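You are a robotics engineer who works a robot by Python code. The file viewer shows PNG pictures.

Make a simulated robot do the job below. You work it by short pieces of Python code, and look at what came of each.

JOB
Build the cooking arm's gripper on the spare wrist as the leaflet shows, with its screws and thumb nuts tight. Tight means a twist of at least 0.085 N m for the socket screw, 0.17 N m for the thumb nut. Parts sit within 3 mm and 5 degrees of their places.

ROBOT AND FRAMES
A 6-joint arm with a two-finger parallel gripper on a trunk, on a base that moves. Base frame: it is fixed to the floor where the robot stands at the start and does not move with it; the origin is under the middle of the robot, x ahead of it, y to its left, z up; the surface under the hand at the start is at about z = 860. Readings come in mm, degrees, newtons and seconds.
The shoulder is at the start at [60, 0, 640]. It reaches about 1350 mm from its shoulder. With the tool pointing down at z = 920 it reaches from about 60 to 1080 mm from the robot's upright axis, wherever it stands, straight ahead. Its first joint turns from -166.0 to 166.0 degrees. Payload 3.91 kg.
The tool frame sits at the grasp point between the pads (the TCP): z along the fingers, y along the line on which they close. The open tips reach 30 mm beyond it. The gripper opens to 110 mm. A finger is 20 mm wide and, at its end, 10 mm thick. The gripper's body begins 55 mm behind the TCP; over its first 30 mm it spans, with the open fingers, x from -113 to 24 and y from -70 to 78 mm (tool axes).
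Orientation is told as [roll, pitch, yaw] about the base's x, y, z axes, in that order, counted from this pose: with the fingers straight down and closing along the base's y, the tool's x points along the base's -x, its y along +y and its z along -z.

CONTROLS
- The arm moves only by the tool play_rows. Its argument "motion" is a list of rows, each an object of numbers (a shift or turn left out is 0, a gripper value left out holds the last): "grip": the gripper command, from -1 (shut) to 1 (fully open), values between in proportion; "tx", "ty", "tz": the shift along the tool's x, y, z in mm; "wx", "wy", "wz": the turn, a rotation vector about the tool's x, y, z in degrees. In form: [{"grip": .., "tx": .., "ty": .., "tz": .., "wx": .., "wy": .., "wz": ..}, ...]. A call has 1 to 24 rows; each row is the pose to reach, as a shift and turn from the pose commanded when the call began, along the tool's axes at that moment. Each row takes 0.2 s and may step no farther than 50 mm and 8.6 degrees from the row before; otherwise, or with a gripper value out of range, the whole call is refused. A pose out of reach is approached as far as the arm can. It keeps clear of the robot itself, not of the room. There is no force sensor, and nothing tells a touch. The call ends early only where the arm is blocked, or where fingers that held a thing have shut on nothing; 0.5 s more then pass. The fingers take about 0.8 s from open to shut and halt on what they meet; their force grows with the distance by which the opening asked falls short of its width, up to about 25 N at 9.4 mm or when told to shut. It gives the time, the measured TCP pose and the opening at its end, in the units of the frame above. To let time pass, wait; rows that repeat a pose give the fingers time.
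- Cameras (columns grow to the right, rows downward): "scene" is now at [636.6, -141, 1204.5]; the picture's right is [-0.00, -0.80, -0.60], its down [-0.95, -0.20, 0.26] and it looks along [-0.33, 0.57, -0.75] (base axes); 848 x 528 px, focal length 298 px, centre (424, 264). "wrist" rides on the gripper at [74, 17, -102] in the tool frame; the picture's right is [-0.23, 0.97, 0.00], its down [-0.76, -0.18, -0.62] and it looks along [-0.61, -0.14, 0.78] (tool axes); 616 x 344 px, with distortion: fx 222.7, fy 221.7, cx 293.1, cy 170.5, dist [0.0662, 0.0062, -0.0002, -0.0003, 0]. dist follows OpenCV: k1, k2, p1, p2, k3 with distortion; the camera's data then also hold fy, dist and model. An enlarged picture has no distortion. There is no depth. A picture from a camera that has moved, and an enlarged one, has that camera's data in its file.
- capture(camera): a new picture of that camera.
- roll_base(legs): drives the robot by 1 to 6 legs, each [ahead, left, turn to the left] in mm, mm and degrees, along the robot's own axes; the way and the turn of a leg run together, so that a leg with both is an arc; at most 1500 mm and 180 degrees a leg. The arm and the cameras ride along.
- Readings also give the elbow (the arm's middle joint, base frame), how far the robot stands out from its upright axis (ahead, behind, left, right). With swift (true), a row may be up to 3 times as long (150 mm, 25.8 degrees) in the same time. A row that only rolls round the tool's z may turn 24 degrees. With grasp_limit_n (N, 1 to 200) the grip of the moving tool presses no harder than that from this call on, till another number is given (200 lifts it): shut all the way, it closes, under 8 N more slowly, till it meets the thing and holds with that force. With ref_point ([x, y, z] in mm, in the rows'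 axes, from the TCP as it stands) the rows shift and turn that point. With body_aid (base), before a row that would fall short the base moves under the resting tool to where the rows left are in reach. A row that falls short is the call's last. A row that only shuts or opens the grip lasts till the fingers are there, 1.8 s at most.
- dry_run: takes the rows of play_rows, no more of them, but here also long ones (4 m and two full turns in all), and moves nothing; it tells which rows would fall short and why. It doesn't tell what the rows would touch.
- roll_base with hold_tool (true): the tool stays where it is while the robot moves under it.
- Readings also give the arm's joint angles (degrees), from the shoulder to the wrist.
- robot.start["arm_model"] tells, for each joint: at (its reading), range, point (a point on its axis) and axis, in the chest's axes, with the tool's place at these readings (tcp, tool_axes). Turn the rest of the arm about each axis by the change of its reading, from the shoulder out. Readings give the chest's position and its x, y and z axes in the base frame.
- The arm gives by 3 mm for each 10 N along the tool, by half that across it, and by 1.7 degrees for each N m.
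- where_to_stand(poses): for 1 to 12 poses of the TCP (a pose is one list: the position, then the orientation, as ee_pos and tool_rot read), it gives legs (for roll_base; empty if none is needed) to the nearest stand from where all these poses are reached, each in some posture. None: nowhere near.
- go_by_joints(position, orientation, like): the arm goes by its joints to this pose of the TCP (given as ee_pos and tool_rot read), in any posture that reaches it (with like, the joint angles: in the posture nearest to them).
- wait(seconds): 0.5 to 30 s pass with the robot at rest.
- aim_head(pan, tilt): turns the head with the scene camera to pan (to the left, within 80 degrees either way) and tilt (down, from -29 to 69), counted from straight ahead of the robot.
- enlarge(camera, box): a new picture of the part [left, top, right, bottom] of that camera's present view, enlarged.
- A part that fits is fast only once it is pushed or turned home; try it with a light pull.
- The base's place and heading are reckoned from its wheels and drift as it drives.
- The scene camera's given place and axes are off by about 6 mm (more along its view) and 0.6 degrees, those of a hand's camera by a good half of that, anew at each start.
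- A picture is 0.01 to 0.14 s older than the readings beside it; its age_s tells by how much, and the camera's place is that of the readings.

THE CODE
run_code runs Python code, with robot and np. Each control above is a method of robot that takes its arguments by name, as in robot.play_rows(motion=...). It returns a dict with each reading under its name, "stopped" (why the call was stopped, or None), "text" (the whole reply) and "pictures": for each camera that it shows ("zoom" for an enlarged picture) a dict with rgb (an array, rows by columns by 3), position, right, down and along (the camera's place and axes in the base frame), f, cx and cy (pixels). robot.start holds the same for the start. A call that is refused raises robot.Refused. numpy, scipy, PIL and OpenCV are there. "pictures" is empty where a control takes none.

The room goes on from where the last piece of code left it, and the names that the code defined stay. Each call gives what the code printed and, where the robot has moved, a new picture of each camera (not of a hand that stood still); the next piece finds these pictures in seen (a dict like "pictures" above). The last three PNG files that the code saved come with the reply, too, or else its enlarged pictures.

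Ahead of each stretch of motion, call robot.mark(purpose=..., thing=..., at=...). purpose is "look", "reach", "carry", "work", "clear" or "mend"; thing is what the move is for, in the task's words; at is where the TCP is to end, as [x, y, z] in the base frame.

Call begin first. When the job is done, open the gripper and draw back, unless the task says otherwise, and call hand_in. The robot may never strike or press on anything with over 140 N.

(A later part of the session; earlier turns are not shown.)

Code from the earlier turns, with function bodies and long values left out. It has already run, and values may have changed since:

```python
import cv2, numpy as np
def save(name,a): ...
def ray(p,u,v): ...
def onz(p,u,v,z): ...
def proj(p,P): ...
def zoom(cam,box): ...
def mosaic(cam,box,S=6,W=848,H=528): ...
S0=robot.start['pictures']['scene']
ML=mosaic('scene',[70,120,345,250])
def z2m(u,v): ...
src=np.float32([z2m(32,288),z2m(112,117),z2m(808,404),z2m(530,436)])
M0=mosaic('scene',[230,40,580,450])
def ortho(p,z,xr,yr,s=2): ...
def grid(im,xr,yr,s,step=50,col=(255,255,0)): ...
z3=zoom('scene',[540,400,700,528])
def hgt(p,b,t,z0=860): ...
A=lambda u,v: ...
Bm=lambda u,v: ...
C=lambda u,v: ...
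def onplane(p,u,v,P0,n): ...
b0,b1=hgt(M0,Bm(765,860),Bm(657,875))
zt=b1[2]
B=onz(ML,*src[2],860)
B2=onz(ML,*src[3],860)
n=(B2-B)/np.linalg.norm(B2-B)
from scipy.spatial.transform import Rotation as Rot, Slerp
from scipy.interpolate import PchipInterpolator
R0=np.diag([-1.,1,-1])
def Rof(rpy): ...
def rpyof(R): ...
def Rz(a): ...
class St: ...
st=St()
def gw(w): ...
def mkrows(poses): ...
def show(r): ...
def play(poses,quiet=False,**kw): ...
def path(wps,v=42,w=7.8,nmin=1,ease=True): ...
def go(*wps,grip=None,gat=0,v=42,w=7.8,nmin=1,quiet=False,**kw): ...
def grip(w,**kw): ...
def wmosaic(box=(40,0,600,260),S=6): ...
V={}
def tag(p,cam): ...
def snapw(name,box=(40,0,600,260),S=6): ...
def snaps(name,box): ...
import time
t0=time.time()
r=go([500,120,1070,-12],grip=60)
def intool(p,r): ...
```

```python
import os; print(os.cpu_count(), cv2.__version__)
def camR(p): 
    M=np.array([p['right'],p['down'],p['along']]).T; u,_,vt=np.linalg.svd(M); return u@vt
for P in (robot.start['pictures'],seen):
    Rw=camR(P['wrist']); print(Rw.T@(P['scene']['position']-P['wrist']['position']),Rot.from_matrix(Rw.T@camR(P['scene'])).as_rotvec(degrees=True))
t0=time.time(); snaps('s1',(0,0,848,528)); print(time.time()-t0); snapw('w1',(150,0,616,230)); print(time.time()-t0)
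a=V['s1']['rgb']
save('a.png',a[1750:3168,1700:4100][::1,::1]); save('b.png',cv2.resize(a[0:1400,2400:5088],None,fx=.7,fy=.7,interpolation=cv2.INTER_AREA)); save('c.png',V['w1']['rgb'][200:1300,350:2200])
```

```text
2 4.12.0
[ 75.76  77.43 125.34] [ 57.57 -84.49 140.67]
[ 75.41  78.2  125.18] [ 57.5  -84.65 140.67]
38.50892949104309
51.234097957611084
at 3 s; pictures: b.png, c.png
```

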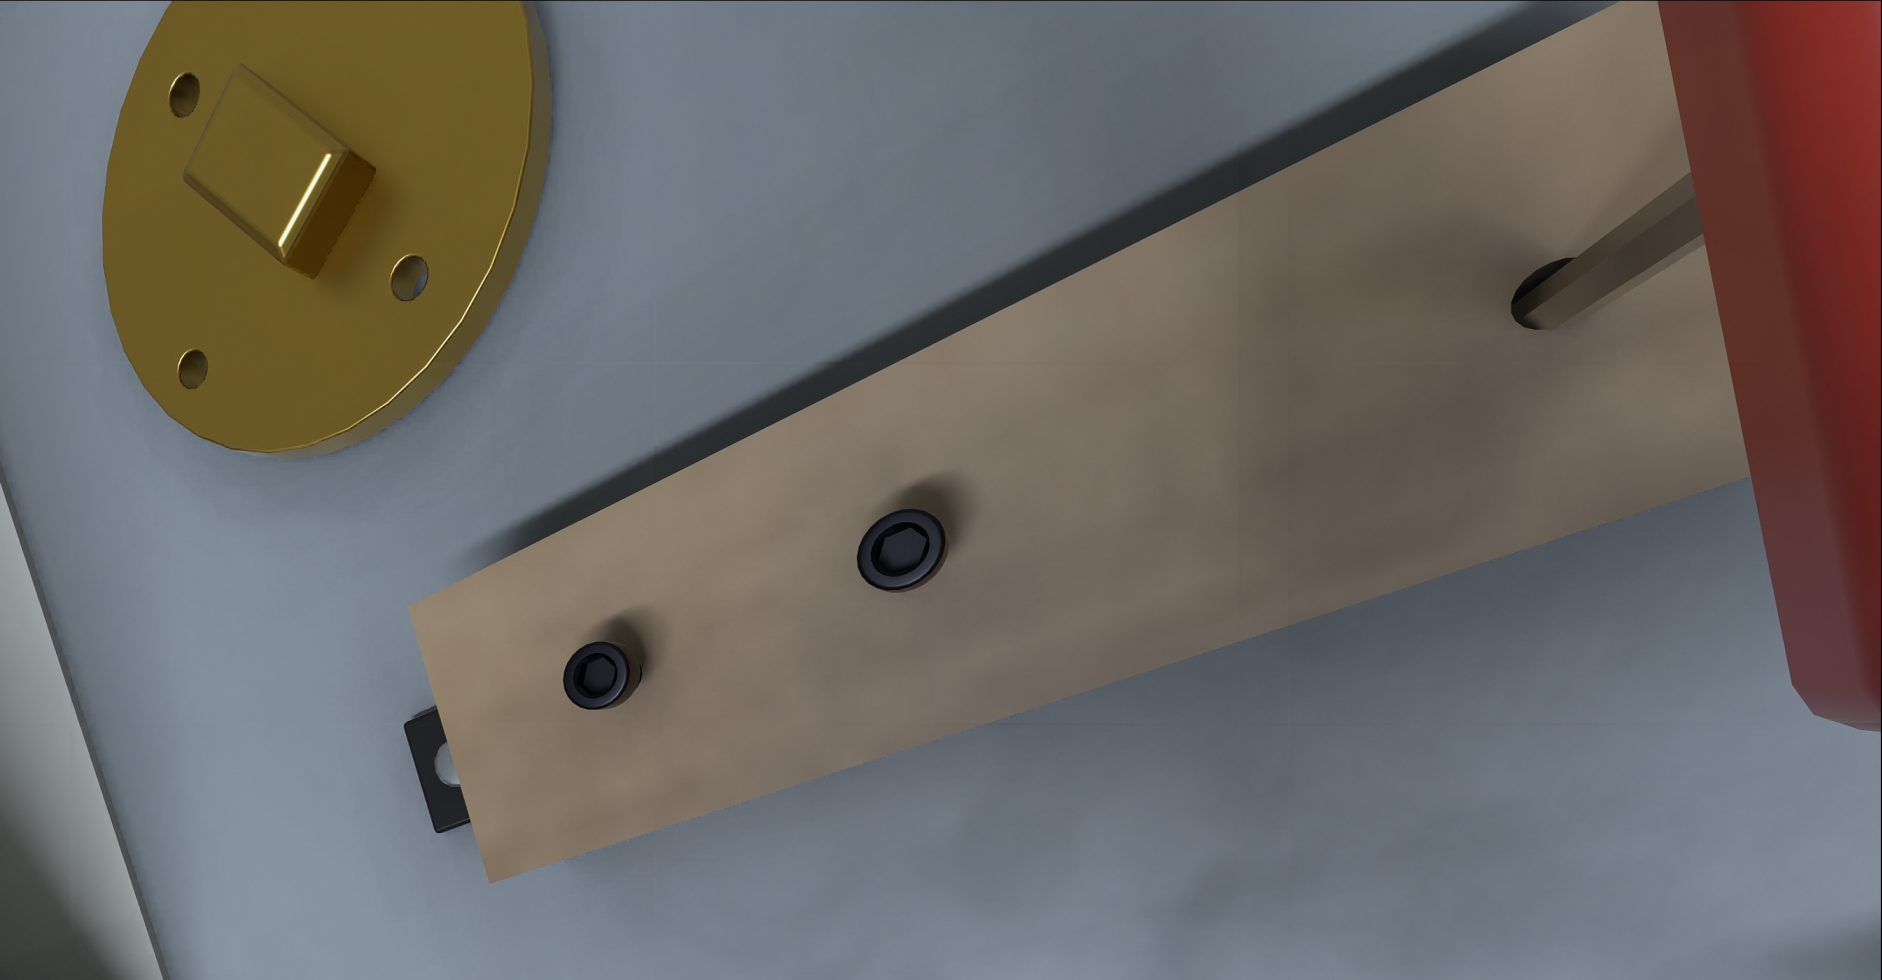

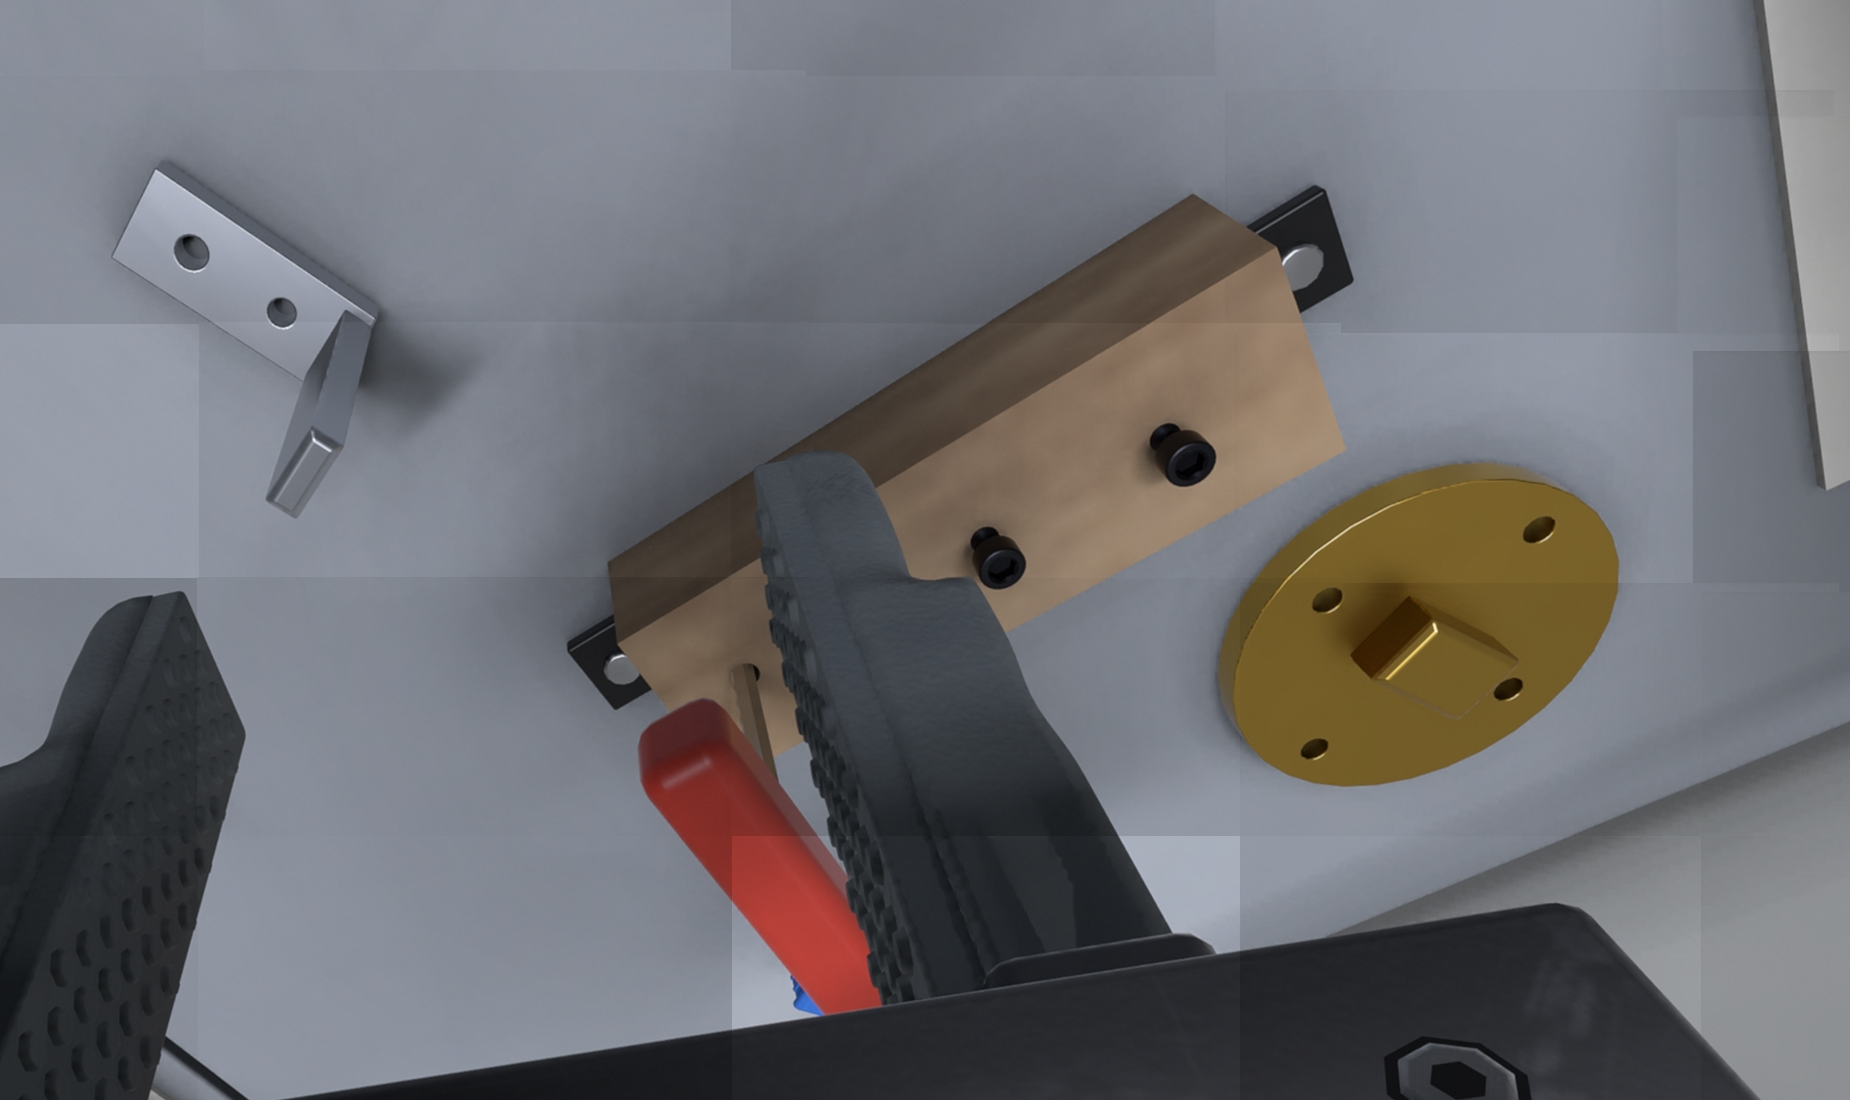

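```python
a=V['s1']['rgb']
save('a.png',a[1800:2700,1700:3100]); save('b.png',a[1950:3168,2800:4100]); save('c.png',V['w0']['rgb'][0:900,1500:3096])
```

```text
at 3 s; pictures: a.png, b.png, c.png
```

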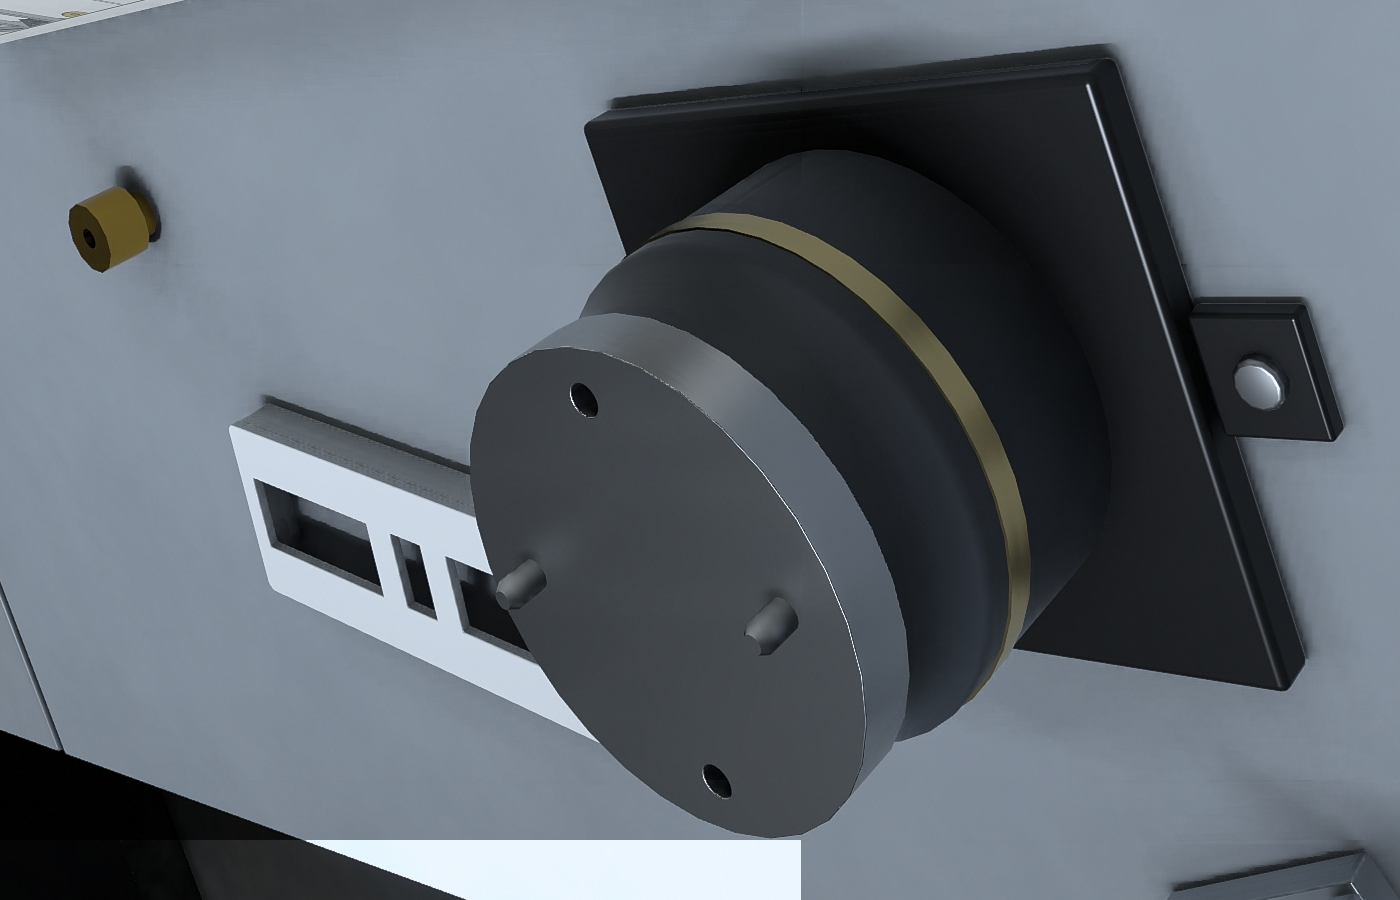

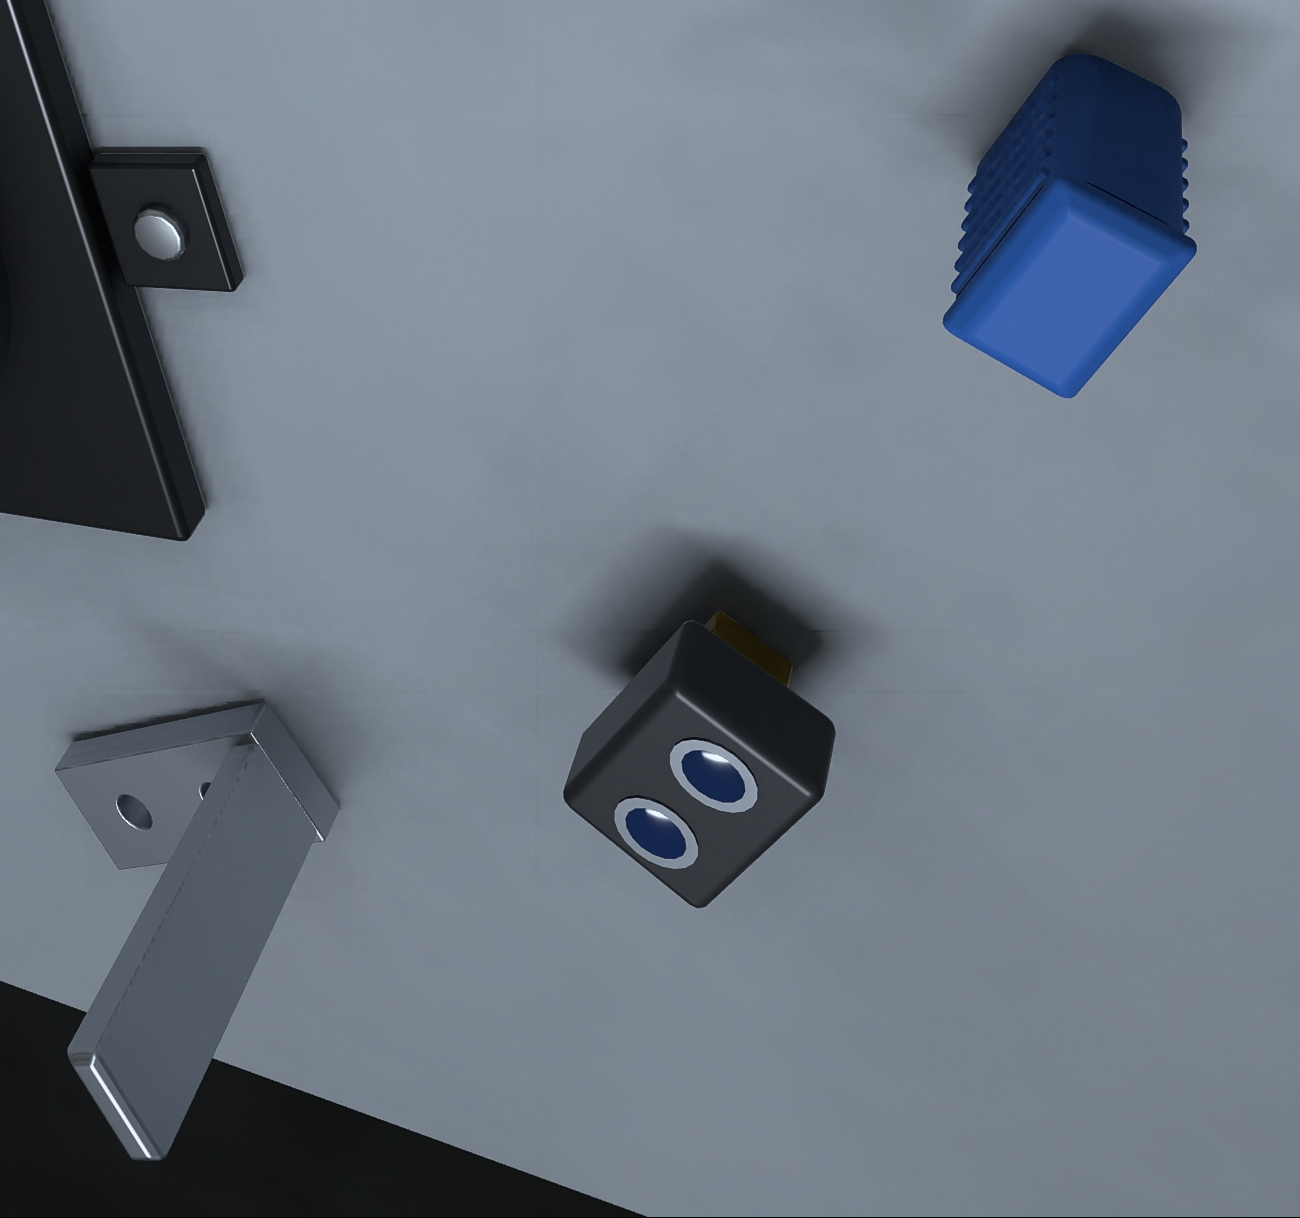

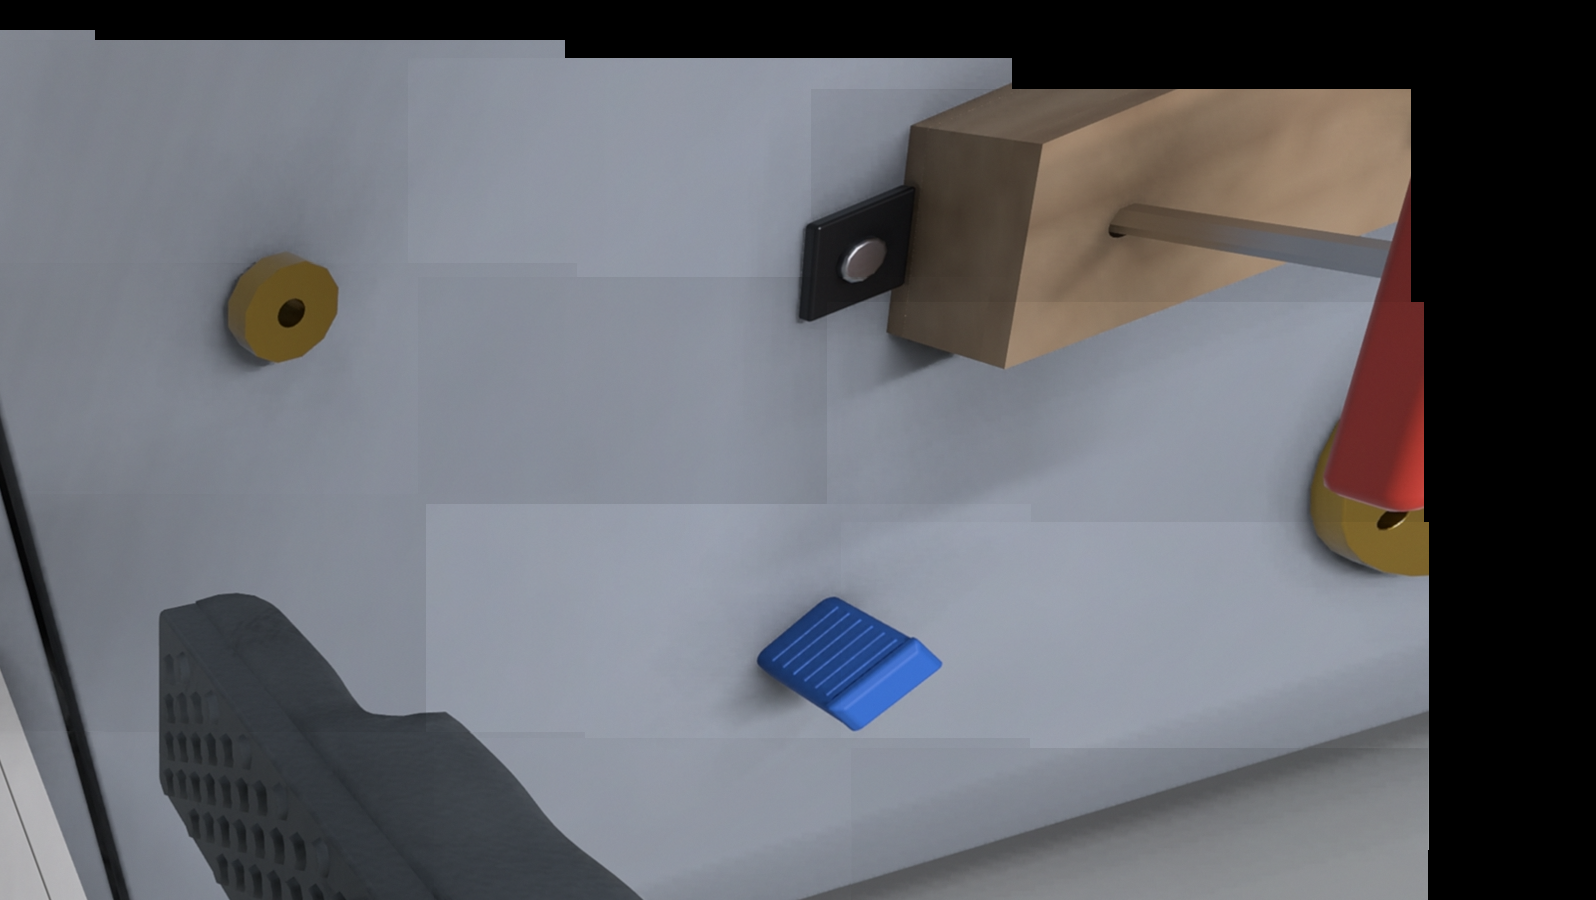

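```python
PAR={}; PRI={}; PTS={}; OBS=[]; STN={}
def par(n,v,s=None):
    PAR[n]=np.atleast_1d(np.array(v,float)); PRI[n]=(PAR[n].copy(),np.broadcast_to(np.array(1e3 if s is None else s,float),PAR[n].shape).copy())
def rv(x): return cv2.Rodrigues(np.radians(np.array(x,float)))[0]
def lg(R): return np.degrees(Rot.from_matrix(R).as_rotvec())
def rz(a):
    a=np.radians(a);c,s=np.cos(a),np.sin(a); return np.array([[c,-s,0],[s,c,0],[0,0,1.]])
def station(name,r=None,pics=None,cp=None,crpy=None,loaded=False):
    r=r or st.last
    pics=pics or {c:robot.capture(camera=c)['pictures'][c] for c in('scene','wrist')}
    STN[name]=dict(p=np.array(r['ee_pos'],float),R=Rof(r['tool_rot']),cp=(st.p if cp is None else cp).copy(),cR=Rof(st.rpy if crpy is None else crpy),cams={c:(np.array(pics[c]['position']),camR(pics[c])) for c in pics},loaded=loaded,j=r['joint angles'])
    par('S'+name,np.zeros(6))
NOM={}
def nominal():
    for c in('scene','wrist'):
        t=np.mean([s['R'].T@(s['cams'][c][0]-s['p']) for s in STN.values()],0)
        R=Rot.from_matrix([s['R'].T@s['cams'][c][1] for s in STN.values()]).mean().as_matrix(); NOM[c]=(t,R)
    for n,s in STN.items():
        Rs=[s['R']]+[s['cams'][c][1]@NOM[c][1].T for c in NOM]; Rm=Rot.from_matrix(Rs).mean().as_matrix()
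        ps=[s['p']]+[s['cams'][c][0]-Rm@NOM[c][0] for c in NOM]
        s['all']=np.array([np.r_[p-s['cp'],lg(R@s['cR'].T)] for p,R in zip(ps,Rs)])
        PRI['S'+n]=(s['all'].mean(0),np.array([.35]*3+[.07]*3))
station('0',robot.start,robot.start['pictures'],np.array(robot.start['ee_pos']),np.zeros(3)); station('1'); nominal()
MNT={c:(NOM[c][0].copy(),NOM[c][1].copy()) for c in NOM}
par('Cscene',np.zeros(7),[6,6,6,.6,.6,.6,.1]); par('Cwrist',np.zeros(7),[3.5,3.5,3.5,.35,.35,.35,.1])
def tool(n,P=None):
    P=P or PAR; d=P['S'+n]; s=STN[n]; return s['cp']+d[:3], rv(d[3:])@s['cR']
def mount(c,P=None):
    P=P or PAR; d=P['C'+c]; return MNT[c][0]+d[:3], rv(d[3:6])@MNT[c][1], 1+d[6]/100
def cam(vn,P=None,frame='base'):
    v=V[vn]; t,R,fs=mount(v['cam'],P)
    if frame=='base':
        p,Rt=tool(v['stn'],P); t=p+Rt@t; R=Rt@R
    return dict(position=t,right=R[:,0],down=R[:,1],along=R[:,2],f=v['f']*fs,cx=v['cx']-.5,cy=v['cy']-.5,rgb=v['rgb'])
for k,s in(('s0','0'),('s0f','0'),('w0','0'),('s1','1'),('w1','1')): V[k]['stn']=s
par('zt',860,5)
def objpt(o,loc): 
    return lambda P: np.r_[P[o][:2],P['zt'][0]]+rz(P[o][2])@np.array(loc(P),float)
par('blk',[606,185,11]); par('blkd',[25,75,40])
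for sx,a in((1,'p'),(-1,'m')):
    for sy,b in((1,'p'),(-1,'m')):
        for sz,c in((1,'t'),(0,'b')): PTS['B'+a+b+c]=objpt('blk',lambda P,s=np.array([sx,sy,sz]):P['blkd']*s)
par('fl',[703,290,40]); par('fld',[35,35,10])
for i in range(4): PTS['h%d'%i]=objpt('fl',lambda P,i=i:rz(90*i)@[P['fld'][i%2],0,P['fld'][2]])
par('wr',[387,398,11]); par('wrd',[80,10])
PTS['Wp']=objpt('wr',lambda P:[P['fld'][1],0,P['wrd'][0]]); PTS['Wm']=objpt('wr',lambda P:[-P['fld'][1],0,P['wrd'][0]])
PTS['Pp']=objpt('wr',lambda P:[0,P['fld'][0],P['wrd'].sum()]); PTS['Pm']=objpt('wr',lambda P:[0,-P['fld'][0],P['wrd'].sum()])
def obs(vn,off=(0,0),sc=1,sig=1.2,z0=880,**pts):
    for n,q in pts.items():
        uv=(np.array(q,float)+.5)/sc-.5+off
        if n not in PTS:
            par('X'+n,onz(cam(vn),*uv,z0),100); PTS[n]=lambda P,n=n:P['X'+n]
        OBS[:]=[o for o in OBS if not(o[0]==vn and o[1]==n)]
        OBS.append((vn,n,uv,sig))
class Track(dict):
    def __init__(s,d): super().__init__(d); s.used=set()
    def __getitem__(s,k): s.used.add(k); return super().__getitem__(k)
EXTRA={}
def blocks():
    B=[]
    for vn,n,uv,sig in OBS: B.append(((vn,n),lambda P,vn=vn,n=n,uv=uv,sig=sig:(proj(cam(vn,P),PTS[n](P))-uv)/sig))
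    for k,f in EXTRA.items(): B.append((k,f))
    return B
SD={}
def solve(free=None,it=5,verbose=True,thr=2.5):
    names=[n for n in PAR if free is None or n in free]; idx={}; k=0
    for n in names: idx[n]=k; k+=len(PAR[n])
    B=[]
    for key,f in blocks():
        T=Track(PAR); f(T); u=[n for n in T.used if n in idx]
        if u: B.append((key,f,u))
    for _ in range(it):
        H=np.zeros((k,k)); g=np.zeros(k)
        for n in names:
            m,s=PRI[n]; i=np.arange(len(m))+idx[n]; H[i,i]+=1/s**2; g[i]+=(PAR[n]-m)/s**2
        for key,f,u in B:
            r0=np.atleast_1d(f(PAR)); J=[];ii=[]
            for n in u:
                for j in range(len(PAR[n])):
                    PAR[n][j]+=1e-4; J.append((np.atleast_1d(f(PAR))-r0)/1e-4); PAR[n][j]-=1e-4; ii.append(idx[n]+j)
            J=np.array(J).T; sc=getattr(f,'scale',1); w=1/(1+(r0/(2.5*sc))**2) if _>1 else 1/np.maximum(1,abs(r0)/(8*sc))
            H[np.ix_(ii,ii)]+=J.T@(J*w[:,None]); g[ii]+=J.T@(w*r0)
        d=-np.linalg.solve(H,g)
        for n in names: PAR[n]=PAR[n]+d[idx[n]:idx[n]+len(PAR[n])]
    sd=np.sqrt(np.diag(np.linalg.inv(H)))
    for n in names: SD[n]=sd[idx[n]:idx[n]+len(PAR[n])]
    if verbose:
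        rr=[(key,np.atleast_1d(f(PAR))/getattr(f,'scale',1)) for key,f,u in B]
        print('rms',np.sqrt(np.mean([np.mean(r**2) for _,r in rr])).round(2),'bad:',[(k_,(r.round(1) if len(r)<4 else np.sqrt(np.median(r**2)).round(1))) for k_,r in rr if np.sqrt(np.median(r**2))>thr])
def rep(*ns):
    for n in ns: print(n,PAR[n],'+-',SD.get(n))
obs('s0',(450,50),Bpmt=(619,628),Bmmt=(657,875),Bmpt=(220,950),Bppt=(180,757),Bmmb=(765,860),Bpmb=(733,631),bolt1=(773,738),h0=(121,317),h3=(240,299),h2=(238,509),h1=(125,514),scr2=(229,841))
obs('s0',(0,1200),Wp=(312,220),Wm=(369,433),nut2=(110,141),L1=(840,526),L2=(824,557),bolt2=(688,268),cw1=(208,315),cw2=(216,362),cw3=(279,394),cw4=(271,346))
obs('s0',(800,1150),f1i=(539,180),f1o=(578,268),f1a=(566,335),f1b=(639,311))
obs('s1',(2400,0),.7,h0=(184,94),h2=(409,277),h1=(193,369),Bppt=(408,607),Bmpt=(490,883),scr2=(596,676),scr1=(901,549))
obs('s1',(1700,1800),Wp=(584,400),Wm=(717,781),nut2=(89,238),bolt2=(1258,384),cw1=(254,479),cw2=(272,544),cw3=(384,597),cw4=(366,523),Pp=(502,600),Pm=(753,644))
obs('s1',(2800,1950),L1=(713,775),L2=(656,832))
obs('w1',(350,200),f1i=(282,313),f1o=(191,252),f1a=(156,169),f1b=(112,257),Bmmt=(618,642),Bmmb=(608,564),Bmpt=(1277,248),Bmpb=(1193,194),Bppt=(1346,449),scr1=(1002,567),scr2=(1190,463),h2=(1327,600),h1=(1539,529),h0=(1508,688),h3=(1314,748),bolt1=(621,669))
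obs('w0',(1500,0),Bmmb=(911,126),Bmmt=(1042,144),Bpmt=(1004,368),Bpmb=(887,331),bolt1=(864,259),nut1=(291,313))
solve(it=8); rep(*PAR)
for s in STN.values(): print(s['all'])
```

```text
rms 0.35 bad: []
S0 [ 0.42 -0.06 -0.71  0.    0.03  0.  ] +- [0.34 0.35 0.32 0.06 0.06 0.06]
S1 [-1.31 -0.06 -0.1   0.2   0.03  0.19] +- [0.34 0.35 0.32 0.06 0.06 0.06]
Cscene [10.02  3.7   1.01  0.32 -0.12  0.31  0.01] +- [2.76 2.71 2.61 0.1  0.13 0.15 0.1 ]
Cwrist [-2.68 -1.89  0.1   0.18 -0.14  0.09  0.01] +- [3.01 2.92 2.6  0.1  0.14 0.14 0.1 ]
zt [860.91] +- [2.67]
blk [599.43 182.61  10.75] +- [2.8  2.72 0.15]
blkd [24.95 75.23 39.75] +- [0.09 0.2  0.26]
fl [695.58 287.6   40.31] +- [2.69 2.63 0.2 ]
fld [32.16 36.14  9.07] +- [0.14 0.13 0.45]
wr [387.23 387.45  10.77] +- [3.22 3.16 0.28]
wrd [81.86  7.98] +- [0.85 0.22]
Xbolt1 [615.61  96.58 868.56] +- [2.8  2.72 2.69]
Xscr2 [590.95 227.04 914.19] +- [2.81 2.74 2.66]
Xnut2 [370.92 697.26 878.19] +- [4.34 8.98 4.45]
XL1 [348.25 219.69 887.82] +- [3.27 3.14 2.73]
XL2 [334.6  227.84 887.88] +- [3.3  3.16 2.74]
Xbolt2 [402.56 306.74 867.72] +- [3.2  3.11 2.8 ]
Xcw1 [297.08 646.2  872.76] +- [4.24 6.14 3.64]
Xcw2 [273.99 646.95 872.33] +- [4.31 5.97 3.58]
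Xcw3 [276.19 587.62 874.82] +- [4.05 4.96 3.32]
Xcw4 [297.39 591.28 872.65] +- [3.99 5.08 3.38]
Xf1i [497.72  63.14 868.87] +- [2.99 2.88 2.69]
Xf1o [478.45  52.1  868.71] +- [3.02 2.92 2.69]
Xf1a [461.38  54.63 868.83] +- [3.05 2.94 2.69]
Xf1b [471.99  36.03 868.89] +- [3.04 2.93 2.69]
Xscr1 [598.57 187.66 913.69] +- [2.8  2.72 2.71]
Xnut1 [592.11 -47.8  879.79] +- [25.69 33.36 90.79]
[[ 0.    0.    0.    0.    0.    0.  ]
 [ 0.47  0.08 -1.08  0.03  0.02  0.01]
 [ 0.71 -0.13 -0.65  0.01  0.08 -0.  ]]
[[-0.9  -0.2  -0.8   0.22  0.06  0.2 ]
 [-1.38 -0.19  0.28  0.18  0.04  0.19]
 [-1.57  0.07 -0.15  0.19 -0.02  0.2 ]]
at 3 s; pictures: none, as the robot has not moved
```

```python
def tiles(items,name='a.png',R=60,k=3,cols=4,gain=1):
    T=[]
    for vn,uv,lab in items:
        u,v=int(round(uv[0])),int(round(uv[1])); im=V[vn]['rgb']
        c=cv2.getRectSubPix(im,(2*R+1,2*R+1),(u,v)).astype(float); c=np.clip(255*(c/255)**(1/gain),0,255).astype(np.uint8)
        c=cv2.resize(c,None,fx=k,fy=k,interpolation=cv2.INTER_CUBIC); m=(np.array(uv)-[u,v]+R+.5)*k-.5
        cv2.drawMarker(c,(int(round(m[0])),int(round(m[1]))),(255,0,0),cv2.MARKER_CROSS,11,1); cv2.putText(c,'%s %s %d,%d'%(vn,lab,u,v),(3,14),0,.5,(255,255,0),1); T.append(c)
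    while len(T)%cols: T.append(T[0]*0)
    save(name,np.vstack([np.hstack(T[i:i+cols]) for i in range(0,len(T),cols)]))
save('b.png',V['w0']['rgb'][700:1200,300:900])
tiles([('w1',(532,791),'LF'),('w1',(595,937),'LR'),('w1',(1105,667),'RF'),('w0',(1660,611),'RF'),('w0',(1660,783),'RR')],gain=1.5)
```

```text
at 3 s; pictures: b.png, a.png
```

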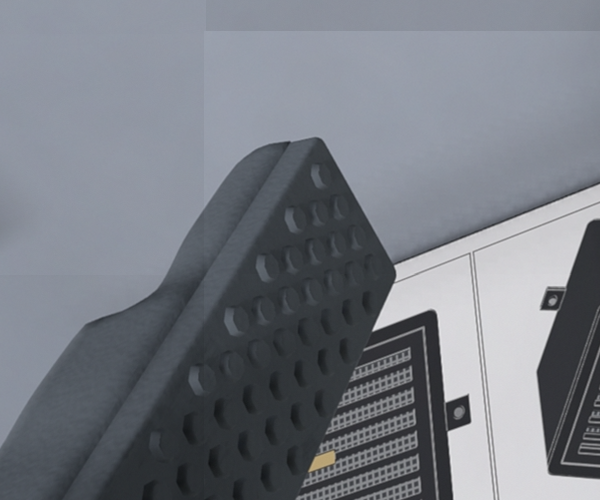

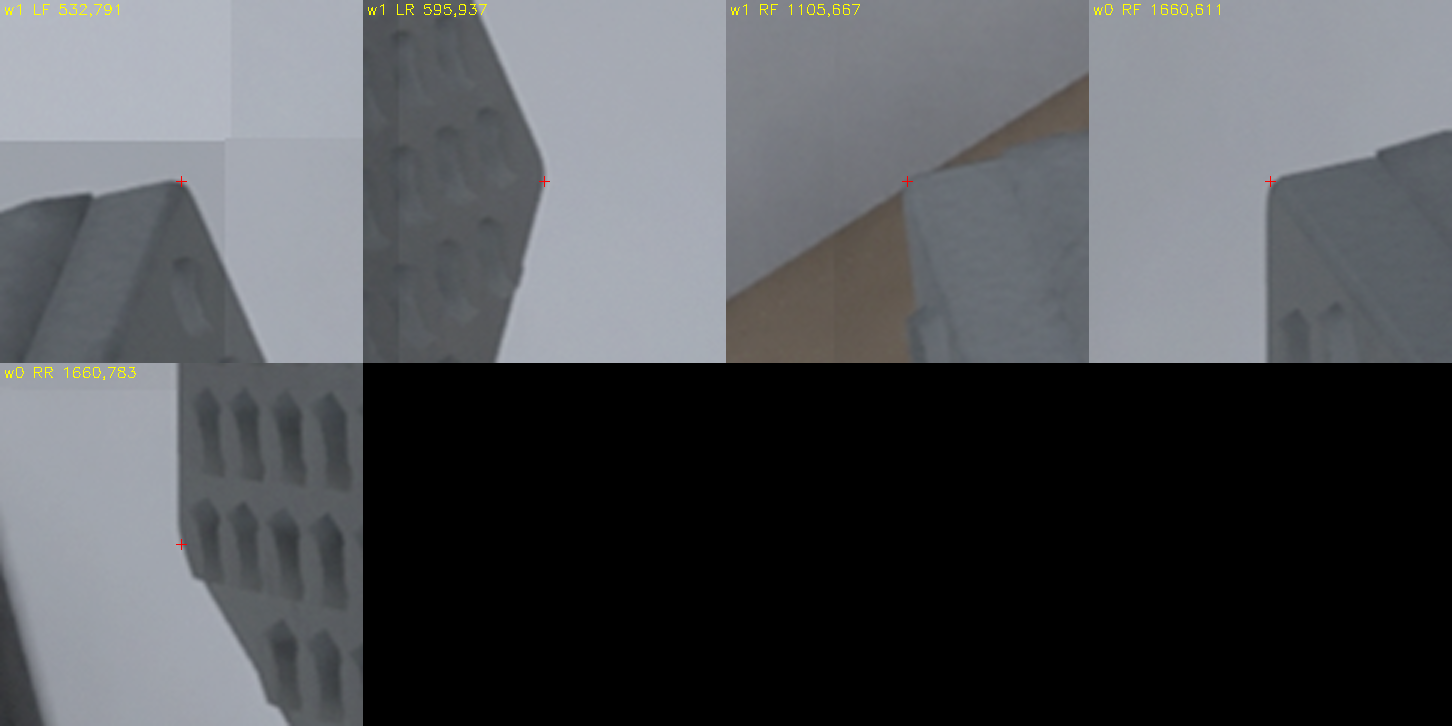

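```python
par('fing',[10,0.7,30,0,0],[2,1,.2,.3,.2])
def fobs(vn,sx,sy,uv,w=None,sig=2):
    w=w or V[vn]['w']
    EXTRA[('fing',vn,sx,sy)]=lambda P:(proj(cam(vn,P,'tool'),[P['fing'][3]+sx*P['fing'][0],P['fing'][4]+sy*(w/2+P['fing'][1]),P['fing'][2]])-np.array(uv))/sig
fobs('w1',1,-1,(532.5,790));fobs('w1',-1,-1,(596,933));fobs('w1',1,1,(1103.5,666));fobs('w0',1,1,(1659,610),110);fobs('w0',-1,1,(1659.5,785),110,5)
fobs('w0',1,-1,(619,836),110);fobs('w0',-1,-1,(697,973),110)
fobs('s0f',-1,1,(574,96),110,8)
solve(it=6); rep('S0','S1','Cscene','Cwrist','fing','zt','fl','wr','blk')
print(mount('wrist')[0],mount('scene')[0])
c=cam('s0f',frame='tool')
for q in [(573,97),(507,70),(378,45),(275,388),(205,367),(147,527),(570,527),(585,180)]: print(q,onplane(c,*q,[-PAR['fing'][0],0,0],[1,0,0]),onplane(c,*q,[8,0,0],[1,0,0]))
c=cam('w1',frame='tool')
for q in [(755,467),(845,455),(875,490),(912,578),(965,578),(1005,630),(1035,705),(1100,805),(1170,932),(905,1000),(1215,950)]: print(q,onplane(c,q[0]+350,q[1]+200,[PAR['fing'][0],0,0],[1,0,0]))
```

```text
rms 0.35 bad: []
S0 [ 0.45 -0.01 -0.76 -0.01  0.03  0.  ] +- [0.33 0.34 0.32 0.05 0.06 0.05]
S1 [-1.34 -0.11 -0.04  0.2   0.03  0.19] +- [0.33 0.34 0.32 0.06 0.06 0.06]
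Cscene [ 8.49  7.66  3.08  0.31 -0.15  0.42  0.03] +- [0.52 0.36 0.56 0.1  0.13 0.1  0.1 ]
Cwrist [-4.44  2.48  2.42  0.17 -0.16  0.2   0.  ] +- [0.54 0.38 0.56 0.1  0.14 0.09 0.1 ]
fing [ 9.72  0.88 29.99  0.01 -0.02] +- [0.11 0.18 0.2  0.3  0.2 ]
zt [859.38] +- [0.77]
fl [698.01 290.69  40.2 ] +- [0.8  0.78 0.17]
wr [390.42 390.96  10.67] +- [0.96 1.06 0.26]
blk [601.83 186.1   10.65] +- [0.66 0.59 0.11]
[ 70.33  20.13 -97.98] [-69.21  67.28 -47.83]
(573, 97) [-9.72 56.04 29.94] [ 8.   52.69 53.11]
(507, 70) [-9.72 59.21 30.02] [ 8.   56.81 53.21]
(378, 45) [-9.72 65.63 27.63] [ 8.   65.14 50.11]
(275, 388) [-9.72 66.87  1.82] [ 8.   66.75 16.62]
(205, 367) [-9.72 69.66  0.91] [ 8.   70.37 15.43]
(147, 527) [-9.72 70.09 -7.43] [ 8.   70.93  4.6 ]
(570, 527) [-9.72 55.98  3.05] [ 8.   52.61 18.22]
(585, 180) [-9.72 55.48 23.6 ] [ 8.   51.96 44.89]
(755, 467) [ 9.72 30.87 29.67]
(845, 455) [ 9.72 39.55 28.03]
(875, 490) [ 9.72 40.7  19.45]
(912, 578) [ 9.72 40.26  2.56]
(965, 578) [ 9.72 44.19  0.9 ]
(1005, 630) [ 9.72 44.99 -7.77]
(1035, 705) [  9.72  44.25 -17.94]
(1100, 805) [  9.72  44.86 -29.74]
(1170, 932) [  9.72  44.84 -41.64]
(905, 1000) [  9.72  29.33 -43.67]
(1215, 950) [  9.72  46.58 -43.53]
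at 3 s; pictures: none, as the robot has not moved
```

```python
def mosaic2(c,box,S=6):
    base=robot.capture(camera=c)['pictures'][c]
    W,H=(848,528) if c=='scene' else (616,344)
    l,t,r,b=[float(x) for x in box]; tw,th=W/S,H/S
    if r-l<tw: m=(l+r)/2; l,r=m-tw/2,m+tw/2
    if b-t<th: m=(t+b)/2; t,b=m-th/2,m+th/2
    if l<0: r=max(r,tw); l=0
    if t<0: b=max(b,th); t=0
    if r>W: l=min(l,W-tw); r=W
    if b>H: t=min(t,H-th); b=H
    F=base['f']*S; cx=(base['cx']-l)*S; cy=(base['cy']-t)*S
    hh,ww=int((b-t)*S),int((r-l)*S)
    acc=np.zeros((hh,ww,3),np.float32); ws=np.zeros((hh,ww),np.float32)
    bb=cv2.GaussianBlur(base['rgb'],(0,0),1).astype(np.float32).mean(2)
    for y in np.linspace(t,b-th,int(np.ceil((b-t-th-1e-6)/(th*.88)))+1):
        for x in np.linspace(l,r-tw,int(np.ceil((r-l-tw-1e-6)/(tw*.92)))+1):
            z=zoom(c,[x,y,min(x+tw,W),min(y+th,H)]); s=F/z['f']; im=z['rgb'].astype(np.float32); h,w=im.shape[:2]
            uu,vv=np.meshgrid(np.arange(10,w-10,12),np.arange(10,h-10,12))
            Pp=base['position']+100*(((uu-z['cx'])/z['f'])[...,None]*base['right']+((vv-z['cy'])/z['f'])[...,None]*base['down']+base['along'])
            q=proj(base,Pp).astype(np.float32); ref=cv2.remap(bb,q[...,0],q[...,1],cv2.INTER_LINEAR); cur=cv2.GaussianBlur(im.mean(2),(0,0),6)[vv,uu]
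            ok=(cur<235)&(ref>3); g=1.2*ref[ok].sum()/cur[ok].sum() if ok.sum()>10 else 1
            M=np.array([[s,0,cx-.5-s*(z['cx']-.5)],[0,s,cy-.5-s*(z['cy']-.5)]])
            x0=max(0,int(M[0,2])); y0=max(0,int(M[1,2])); x1=min(ww,int(M[0,2]+s*w)+1); y1=min(hh,int(M[1,2]+s*h)+1)
            if x1<=x0 or y1<=y0: continue
            M[:,2]-=[x0,y0]
            mk=np.outer(np.clip((np.minimum(np.arange(h),np.arange(h)[::-1])-2)/18,0,1),np.clip((np.minimum(np.arange(w),np.arange(w)[::-1])-2)/18,0,1)).astype(np.float32)
            mk=mk*np.where(cv2.dilate(im.max(2),np.ones((9,9)))>250,.05,1).astype(np.float32)
            m=cv2.warpAffine(mk,M,(x1-x0,y1-y0)); acc[y0:y1,x0:x1]+=cv2.warpAffine(im*g,M,(x1-x0,y1-y0),flags=cv2.INTER_CUBIC,borderMode=cv2.BORDER_REPLICATE)*m[...,None]; ws[y0:y1,x0:x1]+=m
    p={k:base[k] for k in('position','right','down','along')}; p.update(f=F,cx=cx,cy=cy,rgb=np.clip(acc/np.maximum(ws,1e-6)[...,None]+.5,0,255).astype(np.uint8))
    return p
def snap(name,w=None,s=None,Ss=6,Sw=6):
    if name not in STN: station(name); nominal(); PAR['S'+name]=PRI['S'+name][0].copy()
    if w is not None: V['w'+name]=tag(mosaic2('wrist',w,Sw),'wrist'); V['w'+name]['stn']=name
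    if s is not None: V['s'+name]=tag(mosaic2('scene',s,Ss),'scene'); V['s'+name]['stn']=name
    print('station',name,PRI['S'+name][0])
def dry(*wps):
    return robot.dry_run(motion=mkrows([(np.array(q[:3],float),[0,0,q[3]] if len(q)==4 else q[3:],None) for q in wps]))['text']
print(dry([600,205,1045,-80],[698,290.7,960,-139.8],[698,290.7,900,-139.8]))
robot.mark(purpose='reach',thing='coupling flange',at=[698,291,900])
r=go([600,205,1045,-80],grip=44); print(r['stands out'])
snap('2',w=(40,0,616,230),s=(0,0,848,528),Ss=3)
save('a.png',cv2.resize(V['w2']['rgb'],None,fx=.5,fy=.5,interpolation=cv2.INTER_AREA))
```

```text
every row is in reach
t 5.8 pos [599.7, 204.9, 1044.4] rot [-0.2, -0.2, -79.7] w 43.8 j6 100.7 | cmd [ 600.  205. 1045.] [  0.   0. -80.] d [-0.3 -0.1 -0.6] 
[699.0, 305.0, 308.0, 305.0]
station 2 [-0.48  0.05 -0.27 -0.22  0.14  0.26]
at 6 s; pictures: scene, wrist, a.png
```

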